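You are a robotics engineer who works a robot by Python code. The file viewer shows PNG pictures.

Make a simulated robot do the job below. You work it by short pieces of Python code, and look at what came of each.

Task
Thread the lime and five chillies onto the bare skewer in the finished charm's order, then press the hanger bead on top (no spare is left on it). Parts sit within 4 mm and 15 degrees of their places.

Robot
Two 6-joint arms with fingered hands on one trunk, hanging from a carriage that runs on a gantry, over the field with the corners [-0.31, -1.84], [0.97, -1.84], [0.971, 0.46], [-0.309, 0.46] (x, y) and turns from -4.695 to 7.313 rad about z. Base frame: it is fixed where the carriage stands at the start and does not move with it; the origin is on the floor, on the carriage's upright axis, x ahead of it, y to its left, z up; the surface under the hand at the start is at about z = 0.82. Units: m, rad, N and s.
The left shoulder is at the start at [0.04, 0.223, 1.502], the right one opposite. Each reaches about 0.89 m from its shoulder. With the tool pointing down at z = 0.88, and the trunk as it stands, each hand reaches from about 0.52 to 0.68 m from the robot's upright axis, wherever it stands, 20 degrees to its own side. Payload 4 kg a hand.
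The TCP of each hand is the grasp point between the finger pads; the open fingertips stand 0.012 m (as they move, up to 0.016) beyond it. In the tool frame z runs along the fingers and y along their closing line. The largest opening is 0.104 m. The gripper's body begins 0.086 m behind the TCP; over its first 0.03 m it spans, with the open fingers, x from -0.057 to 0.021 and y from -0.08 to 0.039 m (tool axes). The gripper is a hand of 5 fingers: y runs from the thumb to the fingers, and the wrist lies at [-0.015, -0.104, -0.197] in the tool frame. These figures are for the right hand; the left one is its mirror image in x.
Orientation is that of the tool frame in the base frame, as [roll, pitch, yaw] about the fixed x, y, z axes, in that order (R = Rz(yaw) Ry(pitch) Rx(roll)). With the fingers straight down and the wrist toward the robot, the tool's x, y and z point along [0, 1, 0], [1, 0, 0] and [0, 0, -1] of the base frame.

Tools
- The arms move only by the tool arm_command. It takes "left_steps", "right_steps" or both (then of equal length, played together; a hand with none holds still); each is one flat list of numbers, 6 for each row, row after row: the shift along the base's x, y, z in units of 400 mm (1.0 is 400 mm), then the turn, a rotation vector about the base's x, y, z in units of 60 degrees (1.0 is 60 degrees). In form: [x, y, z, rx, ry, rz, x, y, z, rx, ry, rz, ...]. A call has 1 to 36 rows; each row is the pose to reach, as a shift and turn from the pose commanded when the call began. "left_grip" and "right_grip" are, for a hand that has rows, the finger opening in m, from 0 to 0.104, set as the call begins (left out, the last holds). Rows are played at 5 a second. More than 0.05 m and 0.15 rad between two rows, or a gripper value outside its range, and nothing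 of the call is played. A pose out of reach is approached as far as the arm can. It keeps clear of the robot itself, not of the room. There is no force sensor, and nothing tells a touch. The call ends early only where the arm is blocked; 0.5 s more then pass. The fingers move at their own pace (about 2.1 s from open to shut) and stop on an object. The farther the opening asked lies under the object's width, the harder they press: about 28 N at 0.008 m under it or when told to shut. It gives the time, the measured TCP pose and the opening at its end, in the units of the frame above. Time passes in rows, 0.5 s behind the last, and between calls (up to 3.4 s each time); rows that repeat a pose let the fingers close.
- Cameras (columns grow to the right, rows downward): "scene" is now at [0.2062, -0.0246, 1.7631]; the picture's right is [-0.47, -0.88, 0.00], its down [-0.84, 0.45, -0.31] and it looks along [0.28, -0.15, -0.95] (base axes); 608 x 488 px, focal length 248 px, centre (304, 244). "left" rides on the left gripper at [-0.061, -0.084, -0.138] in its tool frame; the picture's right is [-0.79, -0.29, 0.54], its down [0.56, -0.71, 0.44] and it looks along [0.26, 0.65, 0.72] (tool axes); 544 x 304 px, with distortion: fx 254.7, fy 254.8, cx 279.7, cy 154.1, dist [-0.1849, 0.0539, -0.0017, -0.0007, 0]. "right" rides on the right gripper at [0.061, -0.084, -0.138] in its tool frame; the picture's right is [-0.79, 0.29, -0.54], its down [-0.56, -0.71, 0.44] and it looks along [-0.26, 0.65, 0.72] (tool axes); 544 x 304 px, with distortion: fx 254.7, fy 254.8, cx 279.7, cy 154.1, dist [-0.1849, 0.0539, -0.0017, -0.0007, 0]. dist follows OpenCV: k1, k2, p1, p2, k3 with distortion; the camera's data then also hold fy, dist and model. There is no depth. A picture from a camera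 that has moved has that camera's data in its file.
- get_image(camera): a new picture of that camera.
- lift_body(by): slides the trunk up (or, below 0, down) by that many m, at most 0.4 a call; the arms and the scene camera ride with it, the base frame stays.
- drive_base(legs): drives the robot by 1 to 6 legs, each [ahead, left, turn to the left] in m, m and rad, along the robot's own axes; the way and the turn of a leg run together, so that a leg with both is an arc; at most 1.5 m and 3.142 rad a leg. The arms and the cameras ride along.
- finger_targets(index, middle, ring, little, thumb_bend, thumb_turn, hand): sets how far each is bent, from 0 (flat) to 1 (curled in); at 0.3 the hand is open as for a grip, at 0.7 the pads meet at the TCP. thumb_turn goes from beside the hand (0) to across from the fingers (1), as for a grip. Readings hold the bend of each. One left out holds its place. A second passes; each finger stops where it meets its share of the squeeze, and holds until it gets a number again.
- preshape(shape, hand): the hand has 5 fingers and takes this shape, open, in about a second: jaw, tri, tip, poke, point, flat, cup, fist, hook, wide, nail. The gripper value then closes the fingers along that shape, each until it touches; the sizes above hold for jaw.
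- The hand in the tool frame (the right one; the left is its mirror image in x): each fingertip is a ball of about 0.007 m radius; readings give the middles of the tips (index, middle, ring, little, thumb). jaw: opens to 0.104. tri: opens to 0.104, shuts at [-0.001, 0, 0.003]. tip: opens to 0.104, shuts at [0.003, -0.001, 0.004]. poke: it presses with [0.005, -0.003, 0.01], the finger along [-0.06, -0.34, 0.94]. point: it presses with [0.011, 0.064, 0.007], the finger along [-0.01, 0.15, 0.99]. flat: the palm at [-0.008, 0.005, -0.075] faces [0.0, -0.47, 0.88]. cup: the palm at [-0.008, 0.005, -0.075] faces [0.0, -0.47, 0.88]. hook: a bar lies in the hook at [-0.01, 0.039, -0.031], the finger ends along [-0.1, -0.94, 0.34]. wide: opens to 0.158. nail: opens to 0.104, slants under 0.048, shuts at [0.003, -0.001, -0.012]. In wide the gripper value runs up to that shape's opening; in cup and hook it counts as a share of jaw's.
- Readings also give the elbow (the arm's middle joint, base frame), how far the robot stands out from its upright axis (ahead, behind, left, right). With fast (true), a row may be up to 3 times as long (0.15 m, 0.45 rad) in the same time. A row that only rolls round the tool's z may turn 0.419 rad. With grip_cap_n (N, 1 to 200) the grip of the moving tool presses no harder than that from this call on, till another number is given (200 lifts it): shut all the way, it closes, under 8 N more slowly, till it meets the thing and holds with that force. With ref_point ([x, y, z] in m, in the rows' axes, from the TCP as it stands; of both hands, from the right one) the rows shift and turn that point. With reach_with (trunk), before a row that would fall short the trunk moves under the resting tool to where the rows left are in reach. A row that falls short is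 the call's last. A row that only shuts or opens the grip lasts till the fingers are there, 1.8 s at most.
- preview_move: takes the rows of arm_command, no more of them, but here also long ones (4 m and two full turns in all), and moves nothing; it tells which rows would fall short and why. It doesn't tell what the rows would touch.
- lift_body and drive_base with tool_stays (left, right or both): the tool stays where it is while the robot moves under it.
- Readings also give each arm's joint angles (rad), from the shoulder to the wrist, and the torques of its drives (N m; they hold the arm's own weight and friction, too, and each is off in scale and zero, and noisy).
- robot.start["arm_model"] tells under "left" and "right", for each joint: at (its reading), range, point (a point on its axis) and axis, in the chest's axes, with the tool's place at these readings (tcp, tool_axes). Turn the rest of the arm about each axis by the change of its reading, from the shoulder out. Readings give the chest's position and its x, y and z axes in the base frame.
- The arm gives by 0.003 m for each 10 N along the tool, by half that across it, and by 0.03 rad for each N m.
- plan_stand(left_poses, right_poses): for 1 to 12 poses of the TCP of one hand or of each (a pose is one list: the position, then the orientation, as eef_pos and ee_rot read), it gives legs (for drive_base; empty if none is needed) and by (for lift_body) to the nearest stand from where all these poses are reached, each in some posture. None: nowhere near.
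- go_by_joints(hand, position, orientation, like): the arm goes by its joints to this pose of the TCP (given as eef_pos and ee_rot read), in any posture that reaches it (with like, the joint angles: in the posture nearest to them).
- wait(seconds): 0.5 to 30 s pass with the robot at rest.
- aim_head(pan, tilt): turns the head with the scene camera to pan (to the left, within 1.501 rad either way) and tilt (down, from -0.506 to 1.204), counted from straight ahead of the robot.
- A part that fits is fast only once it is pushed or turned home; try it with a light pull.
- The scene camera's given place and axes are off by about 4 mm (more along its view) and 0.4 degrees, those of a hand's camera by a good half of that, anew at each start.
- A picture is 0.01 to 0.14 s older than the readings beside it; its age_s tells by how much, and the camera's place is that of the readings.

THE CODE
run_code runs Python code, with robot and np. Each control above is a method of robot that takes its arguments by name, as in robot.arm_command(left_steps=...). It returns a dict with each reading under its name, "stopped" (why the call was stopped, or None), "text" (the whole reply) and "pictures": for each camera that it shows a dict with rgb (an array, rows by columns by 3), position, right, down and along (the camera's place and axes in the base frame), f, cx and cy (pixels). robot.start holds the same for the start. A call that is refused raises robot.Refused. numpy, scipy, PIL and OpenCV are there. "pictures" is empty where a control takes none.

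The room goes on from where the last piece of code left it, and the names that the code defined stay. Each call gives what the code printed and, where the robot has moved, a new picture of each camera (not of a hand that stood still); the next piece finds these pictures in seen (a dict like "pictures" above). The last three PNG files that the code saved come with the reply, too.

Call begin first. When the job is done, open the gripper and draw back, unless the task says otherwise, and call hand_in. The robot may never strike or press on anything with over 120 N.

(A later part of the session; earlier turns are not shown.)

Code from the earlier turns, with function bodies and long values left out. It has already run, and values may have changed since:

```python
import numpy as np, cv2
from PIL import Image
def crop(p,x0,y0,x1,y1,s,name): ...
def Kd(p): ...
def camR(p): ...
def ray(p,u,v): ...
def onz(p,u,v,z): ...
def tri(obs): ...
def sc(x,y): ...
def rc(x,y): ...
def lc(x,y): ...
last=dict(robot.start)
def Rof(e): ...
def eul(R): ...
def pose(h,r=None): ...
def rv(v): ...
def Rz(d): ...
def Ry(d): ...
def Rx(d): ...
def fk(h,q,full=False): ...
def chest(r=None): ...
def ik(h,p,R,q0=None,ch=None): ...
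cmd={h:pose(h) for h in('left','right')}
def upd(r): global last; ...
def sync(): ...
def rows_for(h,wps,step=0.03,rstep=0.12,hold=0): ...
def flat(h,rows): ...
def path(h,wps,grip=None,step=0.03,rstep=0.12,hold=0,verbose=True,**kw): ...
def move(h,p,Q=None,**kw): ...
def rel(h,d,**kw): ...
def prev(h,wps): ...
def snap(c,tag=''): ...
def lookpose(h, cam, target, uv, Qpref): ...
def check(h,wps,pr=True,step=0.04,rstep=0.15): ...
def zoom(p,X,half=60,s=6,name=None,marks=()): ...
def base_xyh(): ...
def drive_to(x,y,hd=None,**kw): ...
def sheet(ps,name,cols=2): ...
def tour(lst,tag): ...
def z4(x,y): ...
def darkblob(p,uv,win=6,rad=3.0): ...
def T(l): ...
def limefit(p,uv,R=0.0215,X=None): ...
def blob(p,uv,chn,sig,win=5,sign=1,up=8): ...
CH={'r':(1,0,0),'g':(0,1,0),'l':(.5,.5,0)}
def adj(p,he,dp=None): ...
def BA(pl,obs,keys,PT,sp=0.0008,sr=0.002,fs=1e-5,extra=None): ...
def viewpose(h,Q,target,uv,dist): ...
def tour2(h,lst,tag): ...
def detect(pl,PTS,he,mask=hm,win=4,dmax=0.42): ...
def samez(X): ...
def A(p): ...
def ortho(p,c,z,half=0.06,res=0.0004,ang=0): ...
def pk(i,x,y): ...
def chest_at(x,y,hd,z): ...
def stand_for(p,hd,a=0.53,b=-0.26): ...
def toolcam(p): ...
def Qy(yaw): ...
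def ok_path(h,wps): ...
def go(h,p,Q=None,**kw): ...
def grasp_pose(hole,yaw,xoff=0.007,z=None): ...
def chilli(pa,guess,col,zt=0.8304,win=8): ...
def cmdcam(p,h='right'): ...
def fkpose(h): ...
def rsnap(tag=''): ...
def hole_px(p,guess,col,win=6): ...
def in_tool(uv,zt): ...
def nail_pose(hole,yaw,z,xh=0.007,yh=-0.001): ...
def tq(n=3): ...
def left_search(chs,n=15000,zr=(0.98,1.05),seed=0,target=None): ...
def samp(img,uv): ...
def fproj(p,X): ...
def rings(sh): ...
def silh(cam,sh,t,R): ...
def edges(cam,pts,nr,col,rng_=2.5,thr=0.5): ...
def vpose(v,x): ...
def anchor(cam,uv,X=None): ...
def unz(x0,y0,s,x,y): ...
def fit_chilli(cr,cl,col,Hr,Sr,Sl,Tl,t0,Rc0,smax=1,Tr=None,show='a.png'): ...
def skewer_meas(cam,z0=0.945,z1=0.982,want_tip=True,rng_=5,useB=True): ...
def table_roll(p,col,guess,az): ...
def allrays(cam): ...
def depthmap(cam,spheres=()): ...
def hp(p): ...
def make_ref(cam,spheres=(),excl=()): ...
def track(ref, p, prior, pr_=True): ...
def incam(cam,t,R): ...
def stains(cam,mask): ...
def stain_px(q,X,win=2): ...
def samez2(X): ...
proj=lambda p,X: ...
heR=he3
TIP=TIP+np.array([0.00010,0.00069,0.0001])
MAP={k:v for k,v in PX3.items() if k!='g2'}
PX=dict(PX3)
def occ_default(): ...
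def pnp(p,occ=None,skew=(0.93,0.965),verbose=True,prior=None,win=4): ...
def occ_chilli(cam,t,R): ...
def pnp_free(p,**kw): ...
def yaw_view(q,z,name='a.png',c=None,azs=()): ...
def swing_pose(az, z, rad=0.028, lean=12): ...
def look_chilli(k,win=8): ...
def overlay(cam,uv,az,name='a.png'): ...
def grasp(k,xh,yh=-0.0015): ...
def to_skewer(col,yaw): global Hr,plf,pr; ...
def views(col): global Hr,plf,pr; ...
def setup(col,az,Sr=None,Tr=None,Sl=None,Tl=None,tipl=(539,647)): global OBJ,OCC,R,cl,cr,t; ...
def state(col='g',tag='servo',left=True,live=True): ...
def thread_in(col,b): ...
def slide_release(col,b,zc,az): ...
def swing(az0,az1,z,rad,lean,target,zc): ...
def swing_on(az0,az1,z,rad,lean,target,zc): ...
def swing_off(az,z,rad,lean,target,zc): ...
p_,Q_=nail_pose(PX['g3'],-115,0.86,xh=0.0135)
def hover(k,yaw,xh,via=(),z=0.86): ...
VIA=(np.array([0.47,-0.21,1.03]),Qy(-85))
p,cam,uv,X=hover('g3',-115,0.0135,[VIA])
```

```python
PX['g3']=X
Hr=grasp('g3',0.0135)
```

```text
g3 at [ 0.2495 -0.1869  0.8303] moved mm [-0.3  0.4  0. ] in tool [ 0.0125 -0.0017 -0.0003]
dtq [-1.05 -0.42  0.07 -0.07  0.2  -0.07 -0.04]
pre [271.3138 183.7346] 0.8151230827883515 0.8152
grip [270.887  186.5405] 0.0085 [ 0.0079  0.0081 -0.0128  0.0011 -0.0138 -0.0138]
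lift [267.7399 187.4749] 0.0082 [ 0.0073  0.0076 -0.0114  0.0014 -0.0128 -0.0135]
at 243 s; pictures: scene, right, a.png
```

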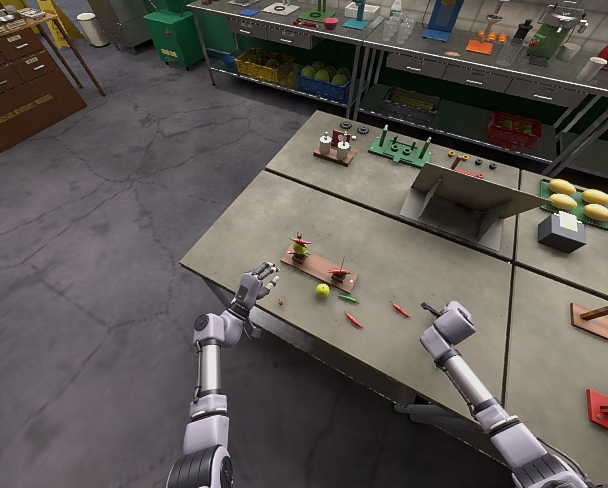

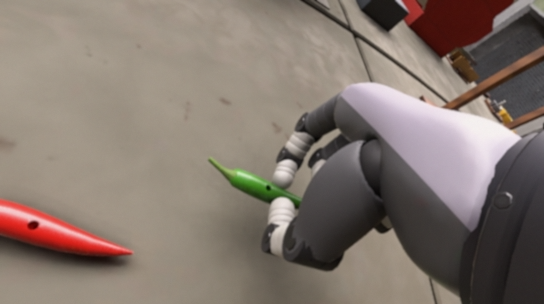

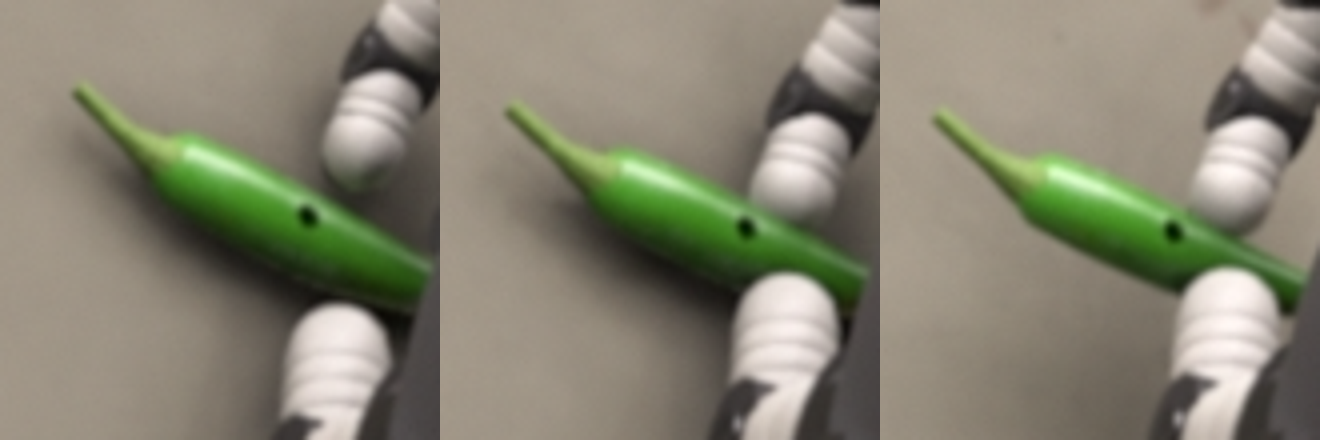

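```python
wp=[(np.r_[cmd['right'][0][:2],0.90],None),(VIA[0]+[0,0,0.01],VIA[1])];assert ok_path('right',wp)
path('right',wp,step=0.025)
to_skewer('g',-82)
```

```text
right at [ 0.4704 -0.2098  1.0395] err mm [ 0.4  0.2 -0.5] rot err deg [ 0.13  0.24 -0.42] w 0.0066
right at [ 0.4709 -0.2097  1.0392] err mm [ 0.9  0.3 -0.8] rot err deg [ 0.13  0.24 -0.42] w 0.0066
right at [ 0.6    -0.177   1.0403] err mm [1.1 1.6 0.3] rot err deg [-0.01  0.23 -0.44] w 0.0066
right at [ 0.5991 -0.1781  1.006 ] err mm [0.2 0.5 0. ] rot err deg [ 0.01  0.12 -0.44] w 0.0065
Hr [266.4484 188.4732]
a.png x0,y0,s 185 125 8
b 400 97 12
at 249 s; pictures: scene, right, a.png, b.png
```

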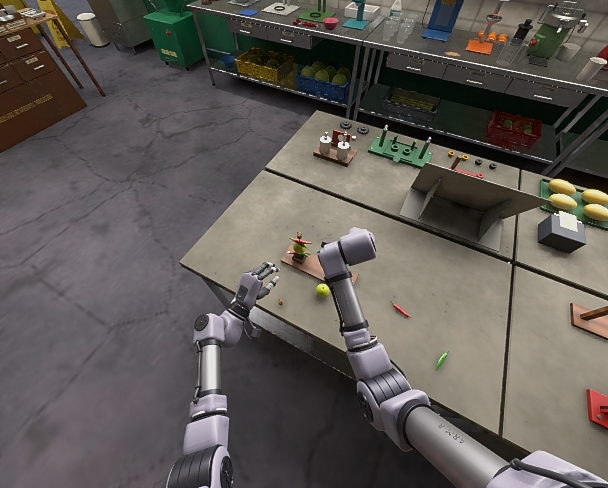

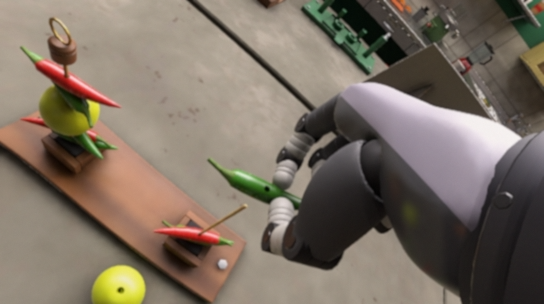

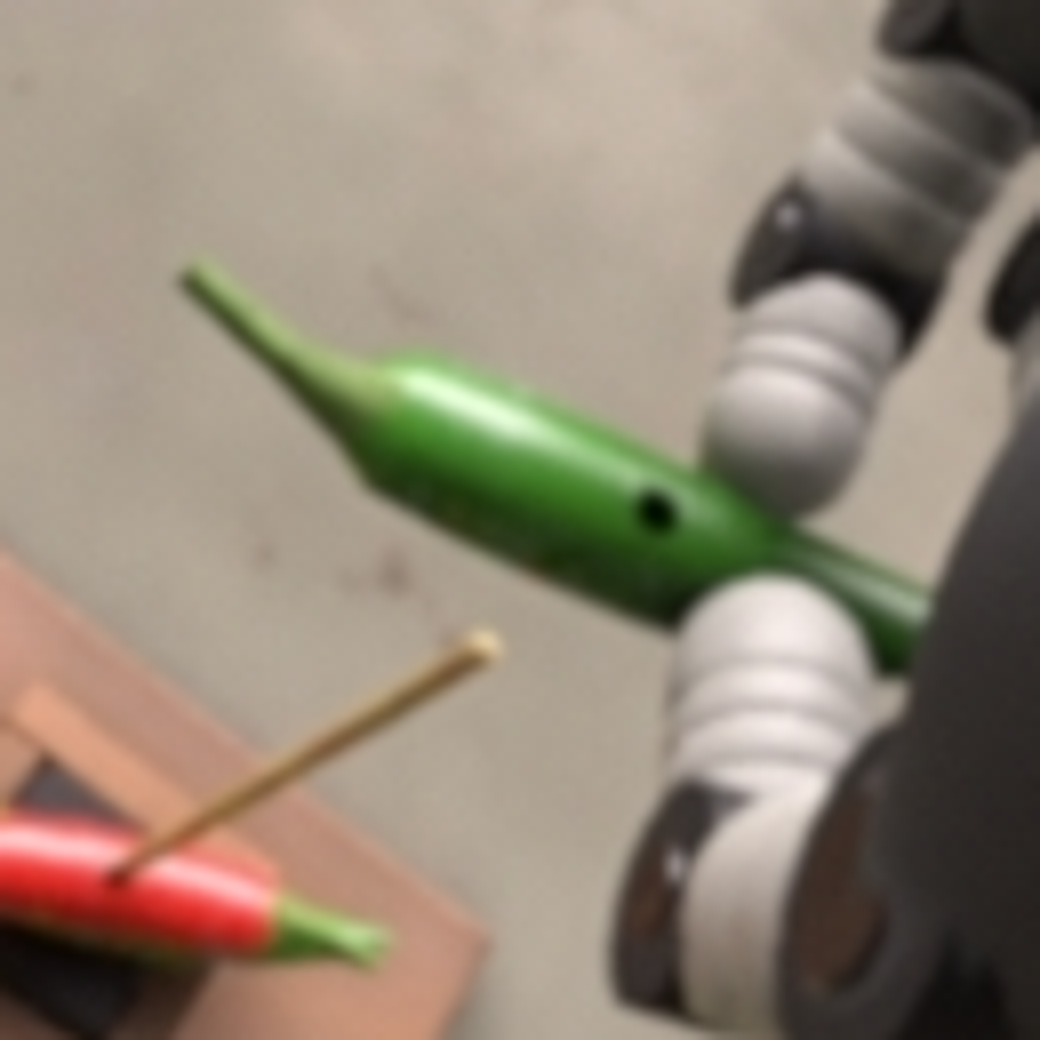

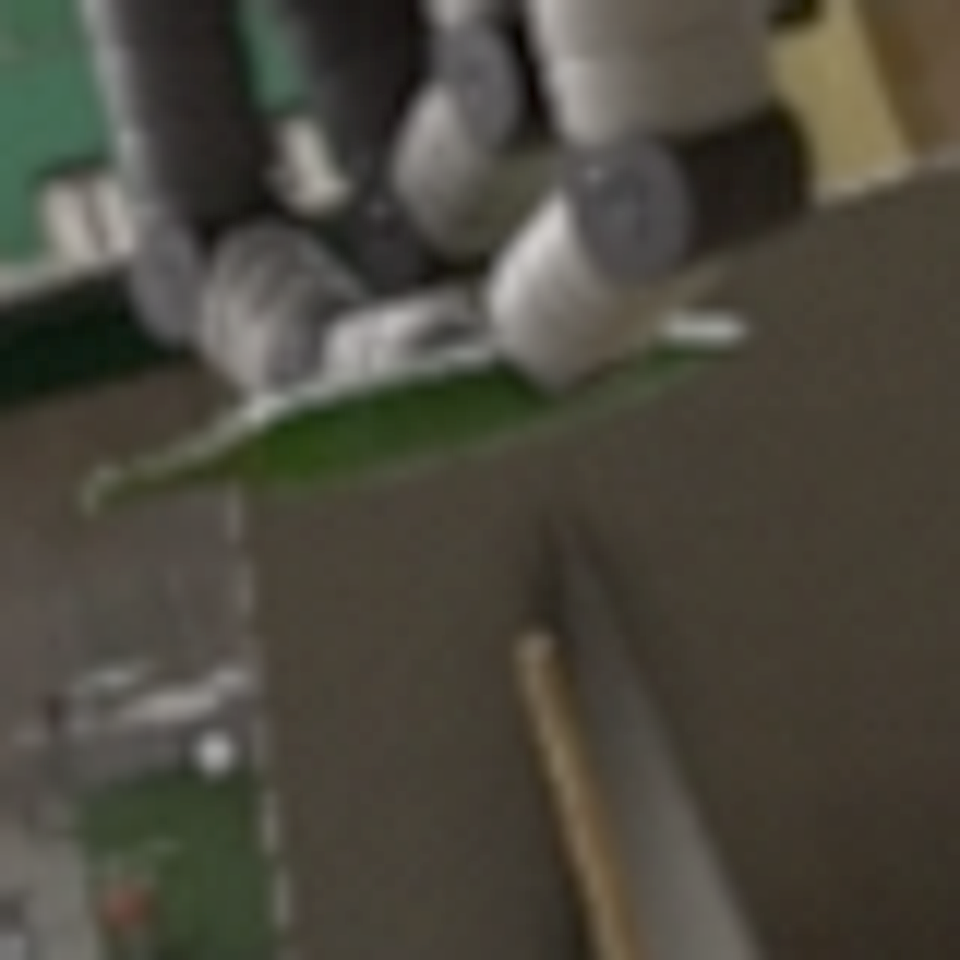

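```python
KS=np.array([-0.0400,0.0047,0]);KT=np.array([0.0460,0.0049,0])
b=setup('g',198,Sr=(192,271),Sl=(92,493),Tl=(740,334),tipl=(538,647))
```

```text
pnp [-1.1 -0.2 -1.1  0.9 -0.2  0.7] ['limehole', 'screw', 's03', 's07', 's08', 's10', 's11', 's12', 's13', 's14'] res rms 0.58 max 1.6 skewer res 0.3
res [ 0.1  0.2 -1.  -0.5  1.7 -0.1  0.6  0.2  0.2  0.6 -0.1 -0.1 -0.2 -0.1  0.  -0.2  0.1 -0.3 -0.2  0.1  0.2  0.5]
sd mm/centirad [0.12 0.33 0.38 4.18 0.91 0.91 0.15] bias 0.39
centre-TIP mm [ 1.05 -1.96 26.53] bottom-TIP [ 1.13 -2.29 21.24] roll,pitch,yaw [   3.7   -0.3 -161.7]
in tool [ 0.0132 -0.004  -0.0075]
at 249 s; pictures: a.png
```

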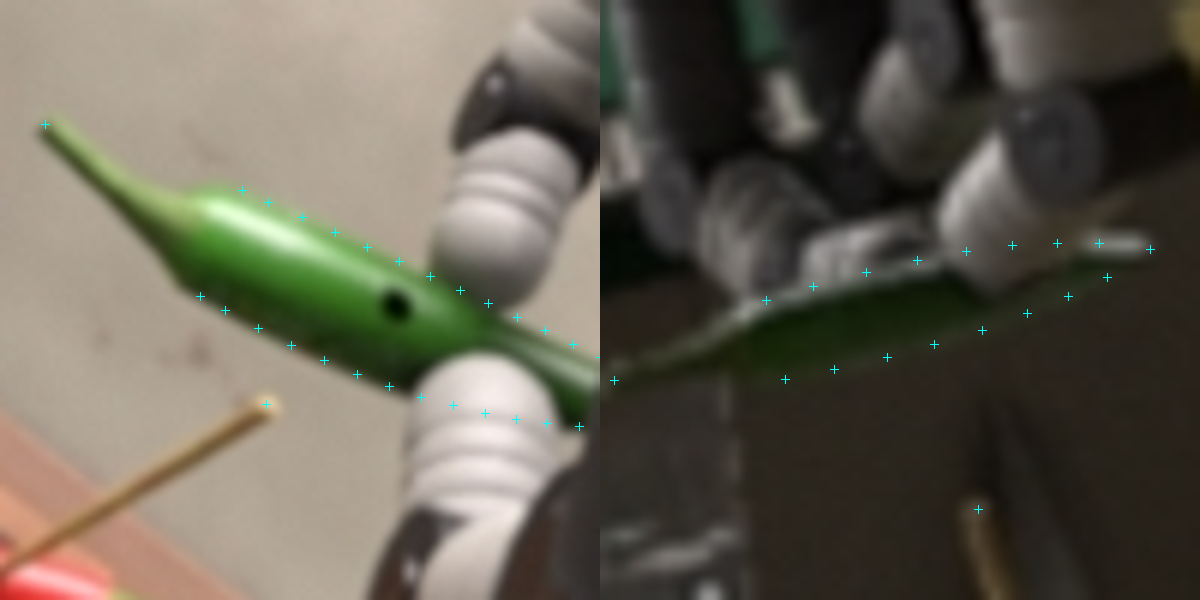

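```python
b=thread_in('g',b)
```

```text
cmd z 0.9958 bottom-TIP [-0.37 -1.05 11.39] hole px moved [0.28 0.15] tq [7.63, -1.19, 0.39] w 0.0048
cmd z 0.9904 bottom-TIP [-0.   -0.02  5.43] hole px moved [0.53 0.33] tq [7.23, -1.34, 0.5] w 0.0047
cmd z 0.9884 bottom-TIP [0.22 0.04 4.43] hole px moved [0.55 0.35] tq [7.88, -1.25, 0.41] w 0.0047
cmd z 0.9864 bottom-TIP [-0.76 -0.48  2.2 ] hole px moved [0.54 0.34] tq [7.88, -1.29, 0.39] w 0.0047
cmd z 0.9844 bottom-TIP [0.3  0.   0.42] hole px moved [0.5  0.35] tq [7.96, -1.24, 0.42] w 0.0047
cmd z 0.9824 bottom-TIP [-0.59 -0.45 -1.86] hole px moved [0.48 0.29] tq [7.38, -1.29, 0.42] w 0.0047
cmd z 0.9804 bottom-TIP [ 0.09  0.79 -3.84] hole px moved [0.48 0.31] tq [7.71, -1.22, 0.33] w 0.0047
cmd z 0.9784 bottom-TIP [ 0.58 -0.02 -5.97] hole px moved [0.44 0.29] tq [7.65, -1.27, 0.43] w 0.0047
at 256 s; pictures: scene, right, a.png
```

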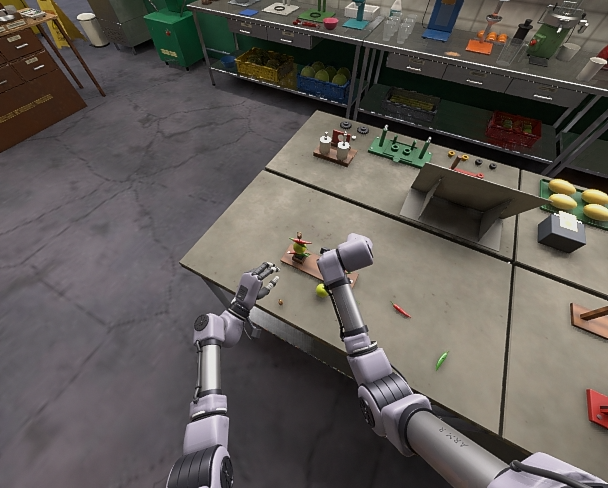

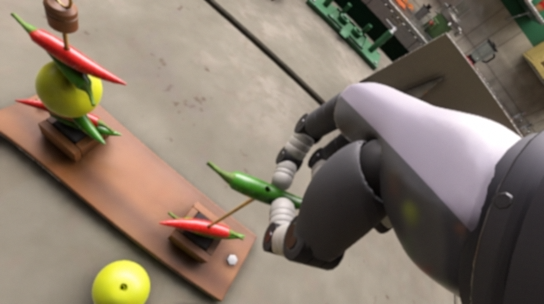

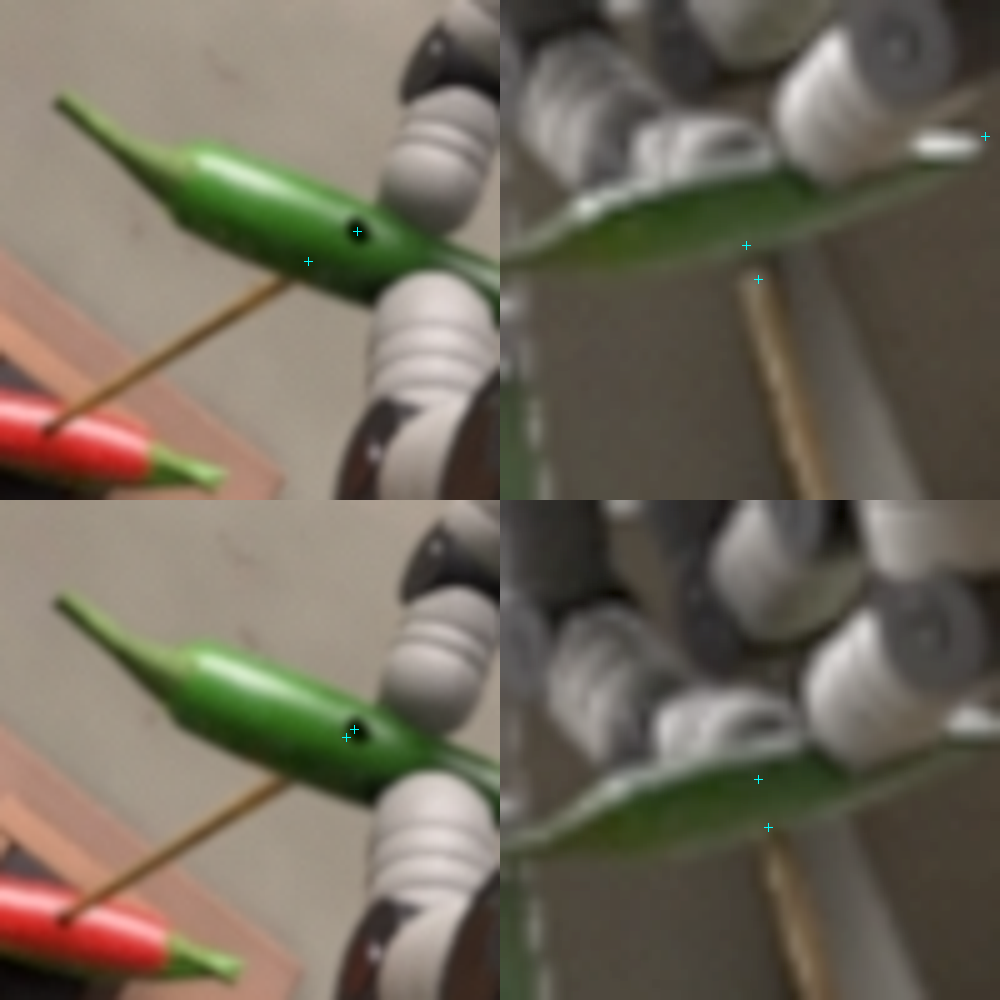

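```python
slide_release('g',b,0.8835,173)
```

```text
cmd z 0.9744 bottom-TIP [  0.04   0.17 -11.1 ] hole px moved [-0.63  1.21] tq [7.82, -1.25, 0.44] w 0.0055
cmd z 0.9684 bottom-TIP [  0.18   0.05 -15.79] hole px moved [0.41 0.05] tq [8.29, -1.29, 0.37] w 0.0055
cmd z 0.9594 bottom-TIP [ -1.41   0.11 -25.65] hole px moved [0.04 0.43] tq [7.9, -1.35, 0.35] w 0.0055
cmd z 0.9504 bottom-TIP [ -0.55   0.33 -34.63] hole px moved [-0.01  0.54] tq [8.24, -1.27, 0.37] w 0.0055
cmd z 0.9414 bottom-TIP [  1.39   0.65 -42.22] hole px moved [-0.17  0.39] tq [7.52, -1.34, 0.4] w 0.0055
pnp [-0.3 -0.6 -1.   0.2 -0.8  2.8] ['limehole', 'screw', 's03', 's07', 's08', 's10', 's11', 's12', 's13', 's14'] res rms 0.79 max 2.7 skewer res 0.2
skewer top across 0.04919522382657405
at 266 s; pictures: scene, right, a.png, b.png
```

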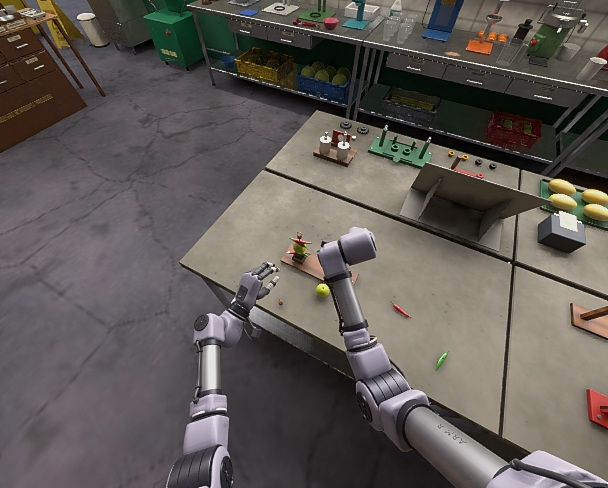

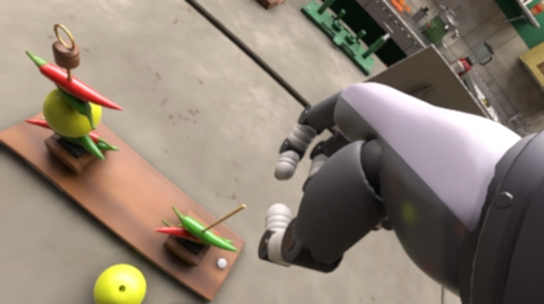

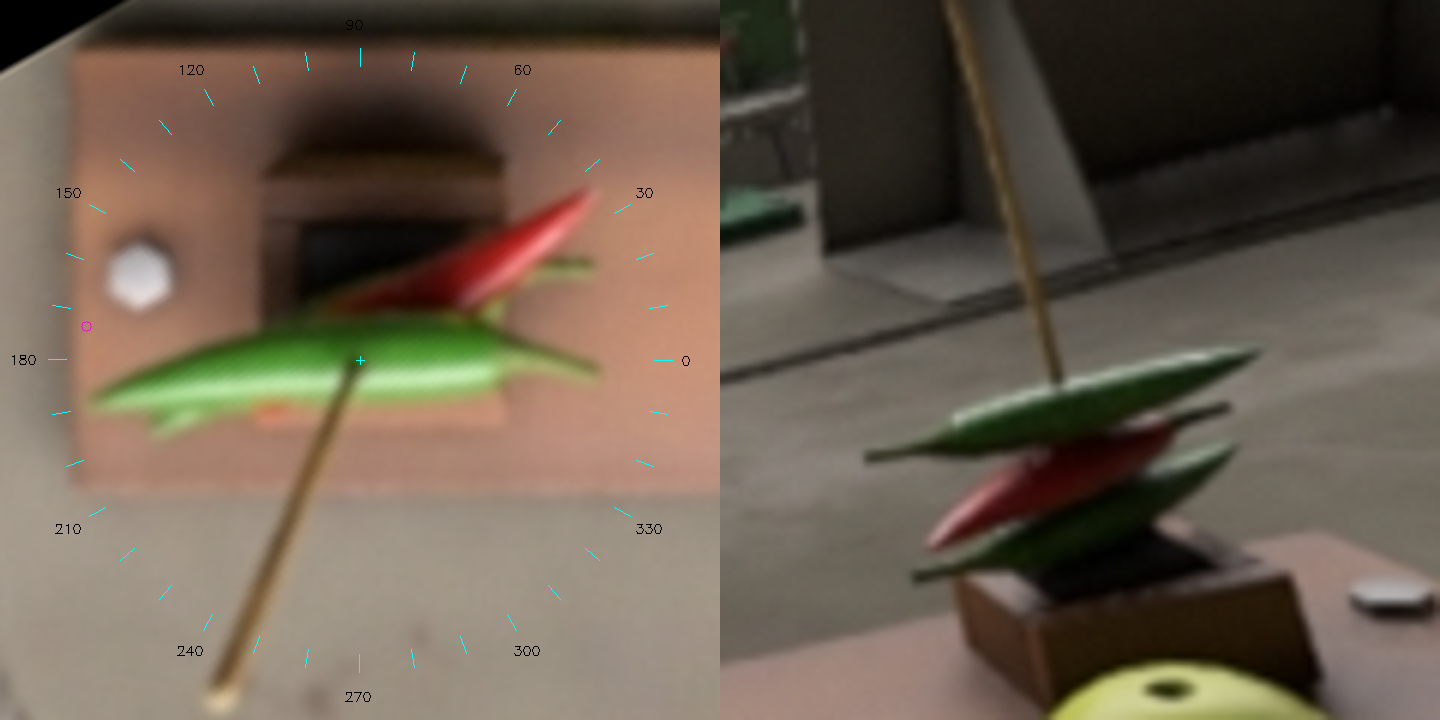

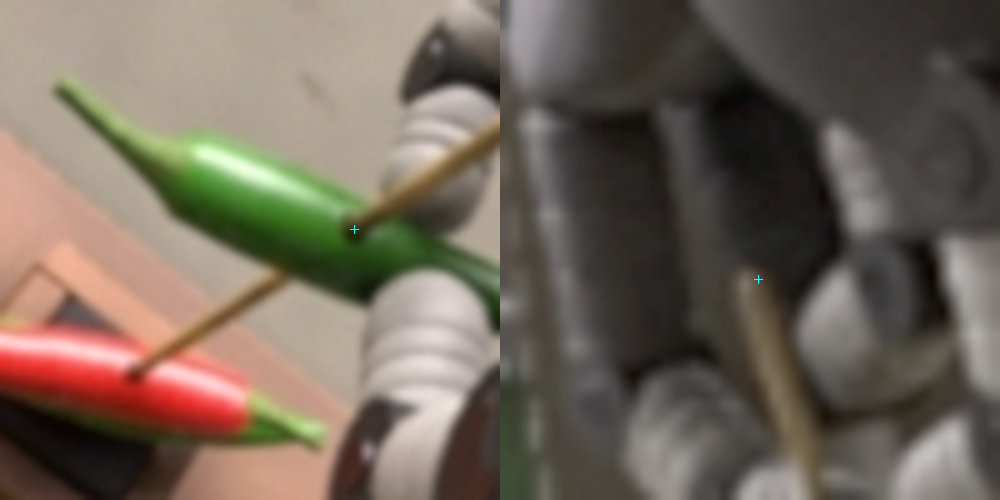

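```python
print(prev('right',[swing_pose(187,1.03),swing_pose(187,0.887),swing_pose(158,0.887),swing_pose(170,0.887),swing_pose(170,1.05,0.035)]))
swing(187,159,0.8872,0.028,12,173,0.8835)
```

```text
every row is in reach
right fingertips at the last pose, as now bent (base frame): [[0.576, -0.182, 1.05], [0.556, -0.158, 1.081], [0.539, -0.151, 1.086], [0.523, -0.146, 1.089], [0.576, -0.147, 1.05]]
right at [ 0.5828 -0.1604  0.8742] err mm [-0.2  0.4  0.2] rot err deg [-0.17 -0.03  0.06] w 0.0199
[12.56, -1.43, -0.23, 7.28, -1.29, 0.19, -0.04]
pnp [ 0.7  0.4 -0.3  0.9 -1.1 -1.7] ['g1', 's03', 's07', 's08', 's10', 's11', 's12', 's13', 's14'] res rms 0.57 max 1.6 skewer res -0.1
at 272 s; pictures: scene, right, a.png
```

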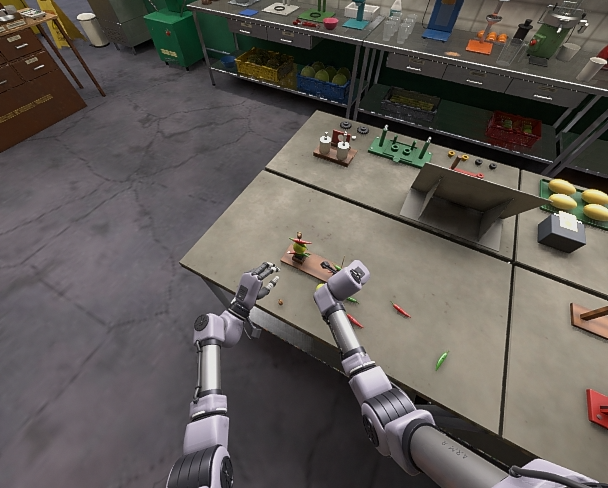

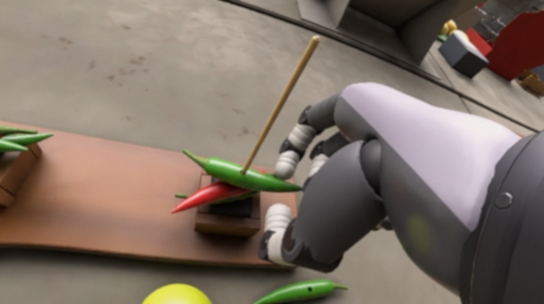

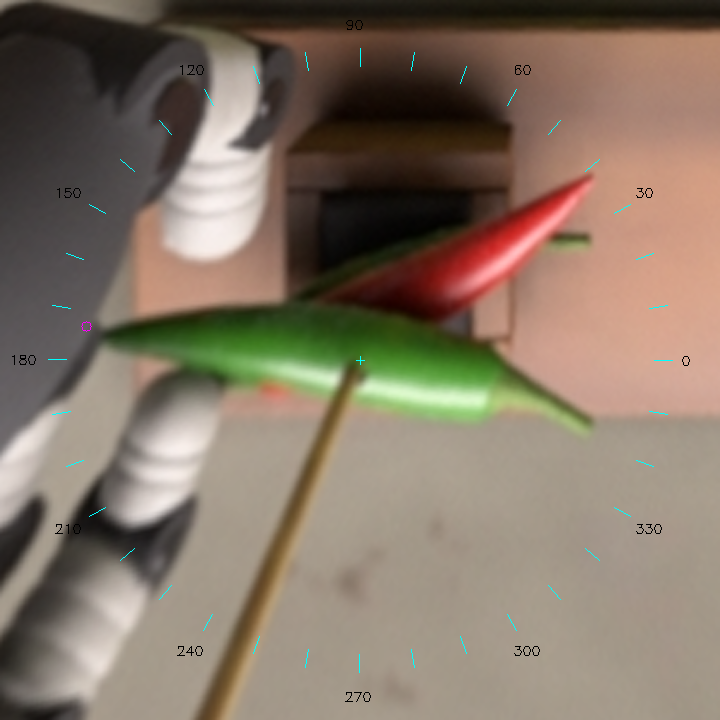

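```python
swing_off(170,0.8872,0.028,12,173,0.8835)
go('right',[0.62,-0.13,1.06],Qy(-45))
upd(robot.preshape(shape='tri',hand='right'))
LIME=PX['limehole'].copy();LIME[2]=0.8435
Q=Qy(-20);p_=LIME-Q@np.array([-0.001,0,0.0035])
print(p_,ik('right',p_,Q))
go('right',np.r_[p_[:2],1.06],Q,grip=0.062,grip_cap_n=200)
go('right',np.r_[p_[:2],0.90],Q,step=0.02,hold=3)
p=rsnap('lime hover');cam=adj(p,heR);uv=blob(cam,fproj(cam,PX['limehole']),CH['l'],2,6)[0];print(onz(cam,*uv,0.8653)-PX['limehole'],p['ft'][[0,1,4]])
zoom(cam,uv,75,6,'b.png',[PX['limehole']]);
```

```text
right at [ 0.5758 -0.1651  1.0361] err mm [ 1.2 -0.  -0.7] rot err deg [-0.18  0.12 -0.3 ] w 0.0199
pnp [-0.1  0.2 -0.9  1.5  0.7 -0.5] ['screw', 's03', 's07', 's08', 's10', 's11', 's12', 's13', 's14'] res rms 0.32 max 0.6 skewer res -0.0
right at [ 0.6194 -0.1308  1.0597] err mm [-0.6 -0.8 -0.3] rot err deg [-0.06  0.19  0.09] w 0.0199
[ 0.6399 -0.0842  0.847 ] (array([ 0.1923, -0.0707,  0.    ,  1.384 ,  0.2306, -0.9962, -0.5132]), np.float64(5.7107452706878986e-11), np.float64(0.3307663217348141))
right at [ 0.6393 -0.0843  1.0589] err mm [-0.6 -0.1 -1.1] rot err deg [-0.48  0.02  0.02] w 0.0585
right at [ 0.6406 -0.0838  0.9005] err mm [0.7 0.4 0.5] rot err deg [-0.19 -0.03 -0.33] w 0.0622
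[ 0.0006 -0.0005 -0.    ] [[ 0.0088  0.0384  0.0032]
 [-0.0103  0.0386  0.0042]
 [-0.0004 -0.0384  0.0031]]
b.png x0,y0,s 178 138 6
at 283 s; pictures: scene, right, a.png, b.png
```

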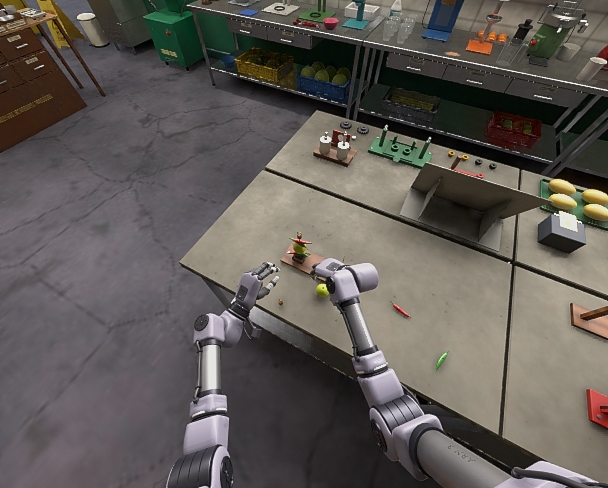

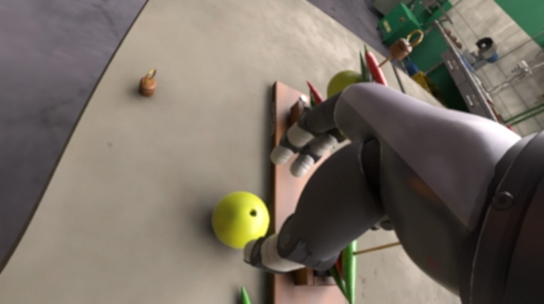

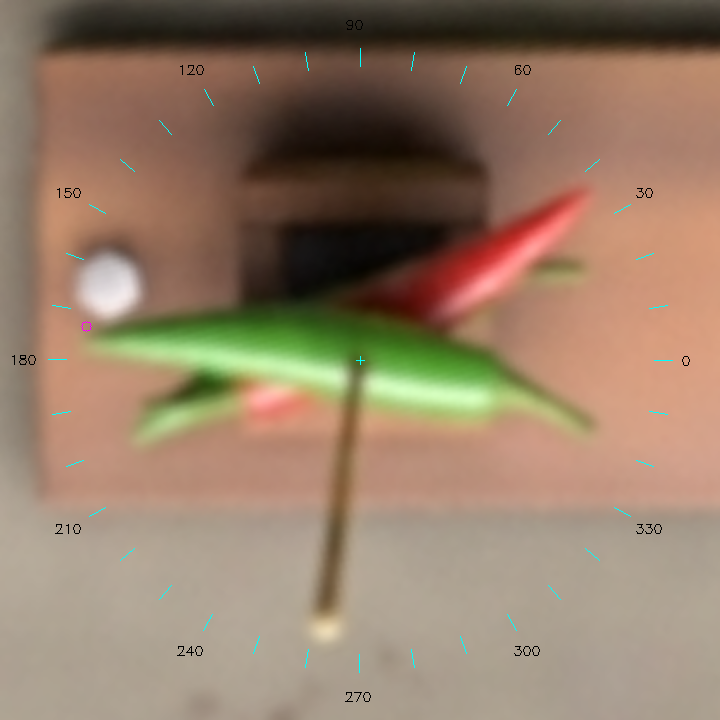

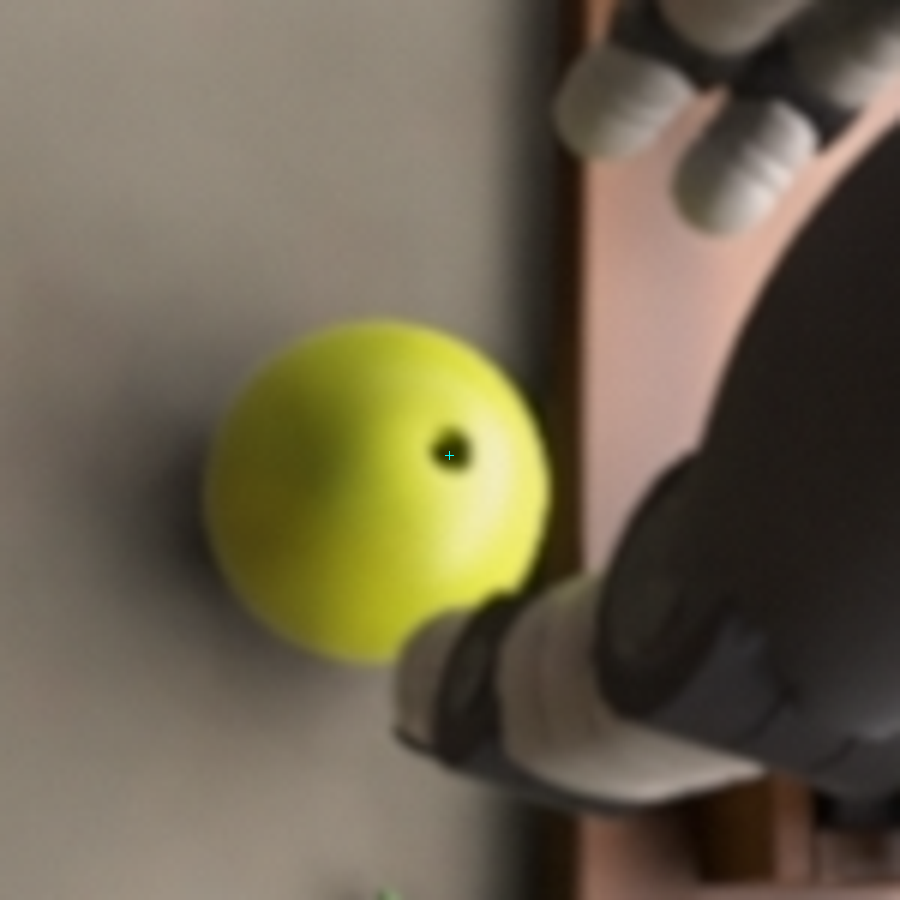

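```python
go('right',np.r_[p_[:2],0.8462],Q,step=0.01,hold=3)
move('right',*cmd['right'],grip=0.054,hold=4)
pre=rsnap('lime pre');cam=adj(pre,heR);uv=blob(cam,fproj(cam,PX['limehole']),CH['l'],2.6,5)[0];print(uv,onz(cam,*uv,0.8653)-PX['limehole'],in_tool(uv,pre['fk'][0][2]-0.8653),pre['ft'][[0,1,4]],last['right_joint torques'])
l=snap('left','lime pre')
zoom(cam,(275,200),65,7,'a.png');
```

```text
right at [ 0.6384 -0.0838  0.8459] err mm [-1.5  0.4 -0.3] rot err deg [-0.3   0.01 -0.33] w 0.0622
right at [ 0.6385 -0.0837  0.8461] err mm [-1.4  0.5 -0.1] rot err deg [-0.3   0.01 -0.33] w 0.0541
[292.9477 188.1045] [ 0.0012  0.0004 -0.    ] [-0.0008  0.0023 -0.0184] [[ 0.0092  0.0354  0.0034]
 [-0.0098  0.0348  0.0043]
 [ 0.0004 -0.0348  0.0031]] [11.9, -1.26, -0.28, 7.73, -0.59, 0.47, 0.05]
a.png x0,y0,s 210 135 7
at 287 s; pictures: scene, right, a.png
```

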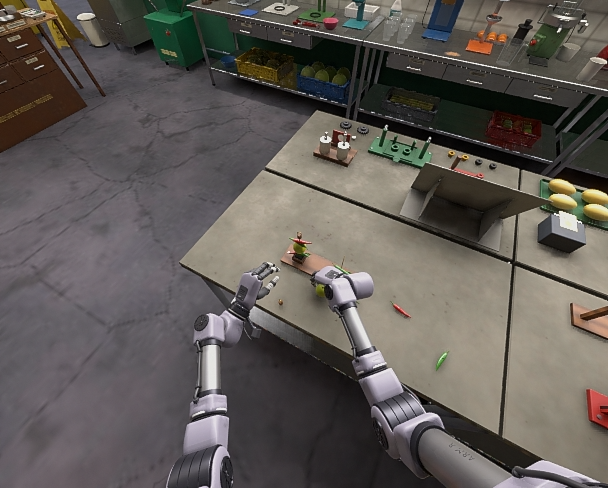

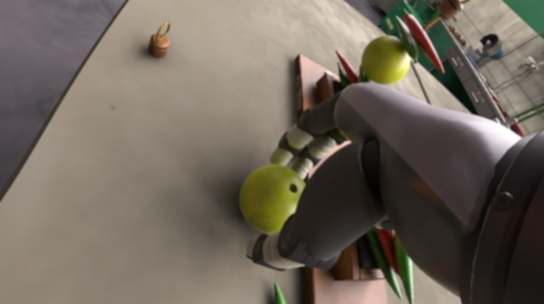

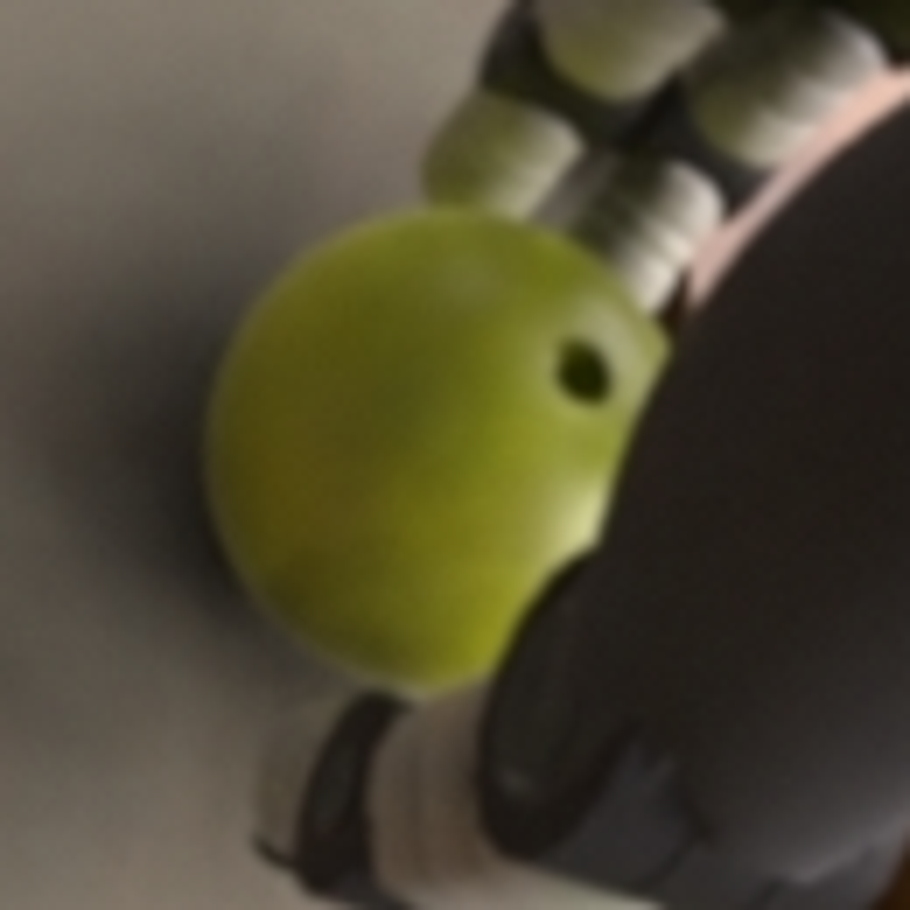

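```python
rel('right',Q[:,1]*0.0015,hold=2)
pre=rsnap('lime pre');u0=blob(pre,uv,CH['l'],2.6,5)[0];print(u0)
move('right',*cmd['right'],grip=0.0,grip_cap_n=6,hold=8)
g_=rsnap('lime grip');u1=blob(g_,u0,CH['l'],2.6,5)[0];print(u1,g_['ft'][[0,1,4]].ravel())
rel('right',[0,0,0.024],step=0.006,hold=2)
l_=rsnap('lime lift');u2=blob(l_,u1,CH['l'],2.6,5)[0];print(u2,l_['ft'][[0,1,4]].ravel())
sheet([zoom(x_,(275,200),50,5) for x_ in(pre,g_,l_)],'a.png',3)
```

```text
right at [ 0.6402 -0.0841  0.8466] err mm [-1.1  0.6  0.4] rot err deg [-0.3   0.01 -0.33] w 0.0541
[292.3088 190.0959]
right at [ 0.6405 -0.0842  0.8467] err mm [-0.8  0.5  0.5] rot err deg [-0.19 -0.03 -0.33] w 0.0389
[292.1223 190.6866] [ 0.0069  0.0278  0.004  -0.0103  0.0264  0.0039  0.0006 -0.0279  0.0034]
right at [ 0.6417 -0.0861  0.8694] err mm [ 0.4 -1.4 -0.8] rot err deg [-0.19 -0.03 -0.33] w 0.0388
[291.5215 190.4705] [ 0.0069  0.0278  0.004  -0.0103  0.0264  0.0039 -0.0013 -0.0276  0.0022]
at 291 s; pictures: scene, right, a.png
```

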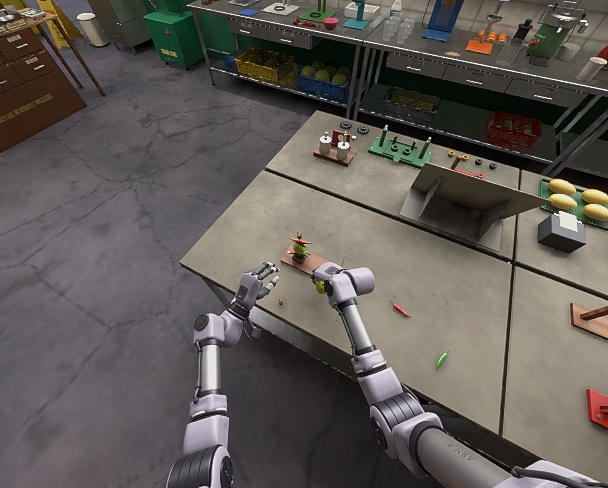

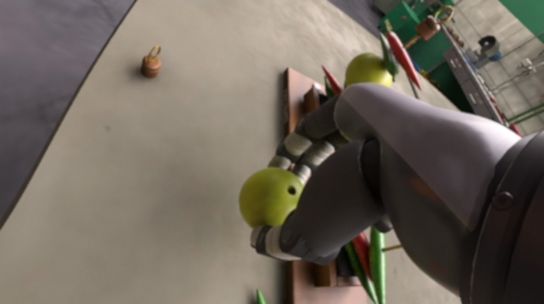

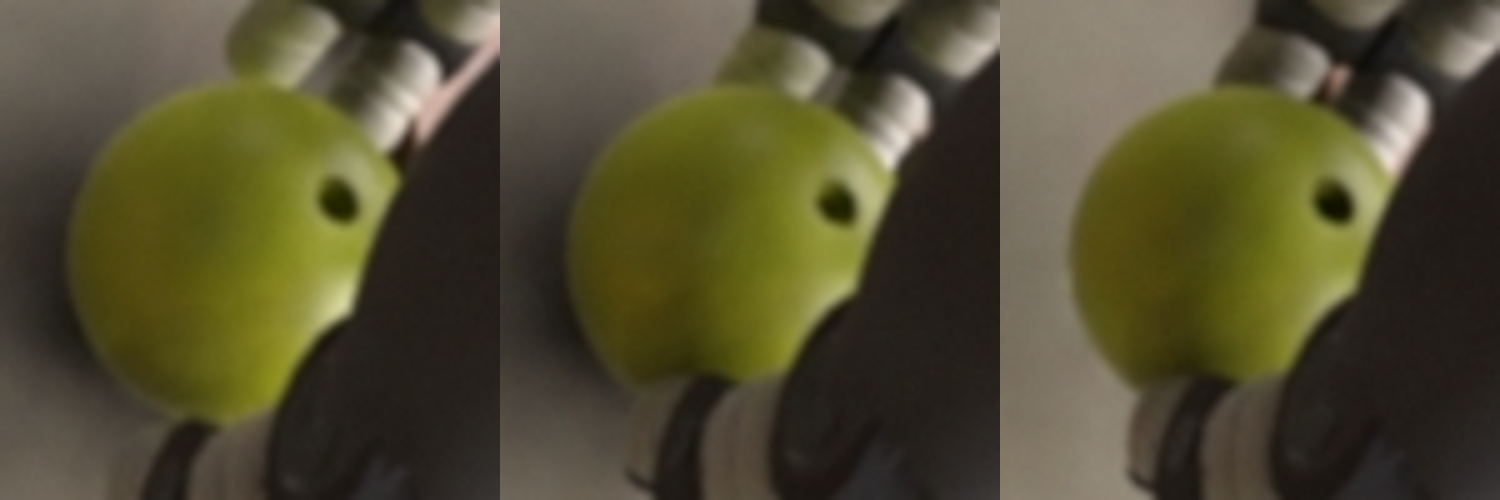

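```python
MAP.pop('limehole',None)
go('right',np.r_[cmd['right'][0][:2],1.055],None,step=0.02)
Q=Qy(-20);pt=TIP-Q@np.array([-0.0008,0.0,0]);pt[2]=1.055
go('right',pt,Q,step=0.02);pt[2]=1.032;go('right',pt,Q,step=0.01,hold=3)
pr=rsnap('lime hov');plf=snap('left','lime hov');Hr=blob(pr,u2,CH['l'],2.6,5)[0];print(Hr)
zoom(adj(pr,heR),(255,215),65,8,'a.png',[TIP]);a=zoom(plf,(440,130),45,10);Image.fromarray((255*(a/255.)**0.7).astype(np.uint8)).save('b.png')
```

```text
right at [ 0.6414 -0.086   1.054 ] err mm [ 0.1 -1.3 -1. ] rot err deg [-0.3   0.01 -0.33] w 0.0388
right at [ 0.61   -0.1715  1.054 ] err mm [-1.1 -0.8 -1. ] rot err deg [-0.15  0.09 -0.33] w 0.0388
right at [ 0.612  -0.1709  1.0308] err mm [ 0.9 -0.2 -1.2] rot err deg [-0.19 -0.03 -0.33] w 0.0388
[291.4101 190.3629]
a.png x0,y0,s 190 150 8
at 297 s; pictures: scene, right, a.png, b.png
```

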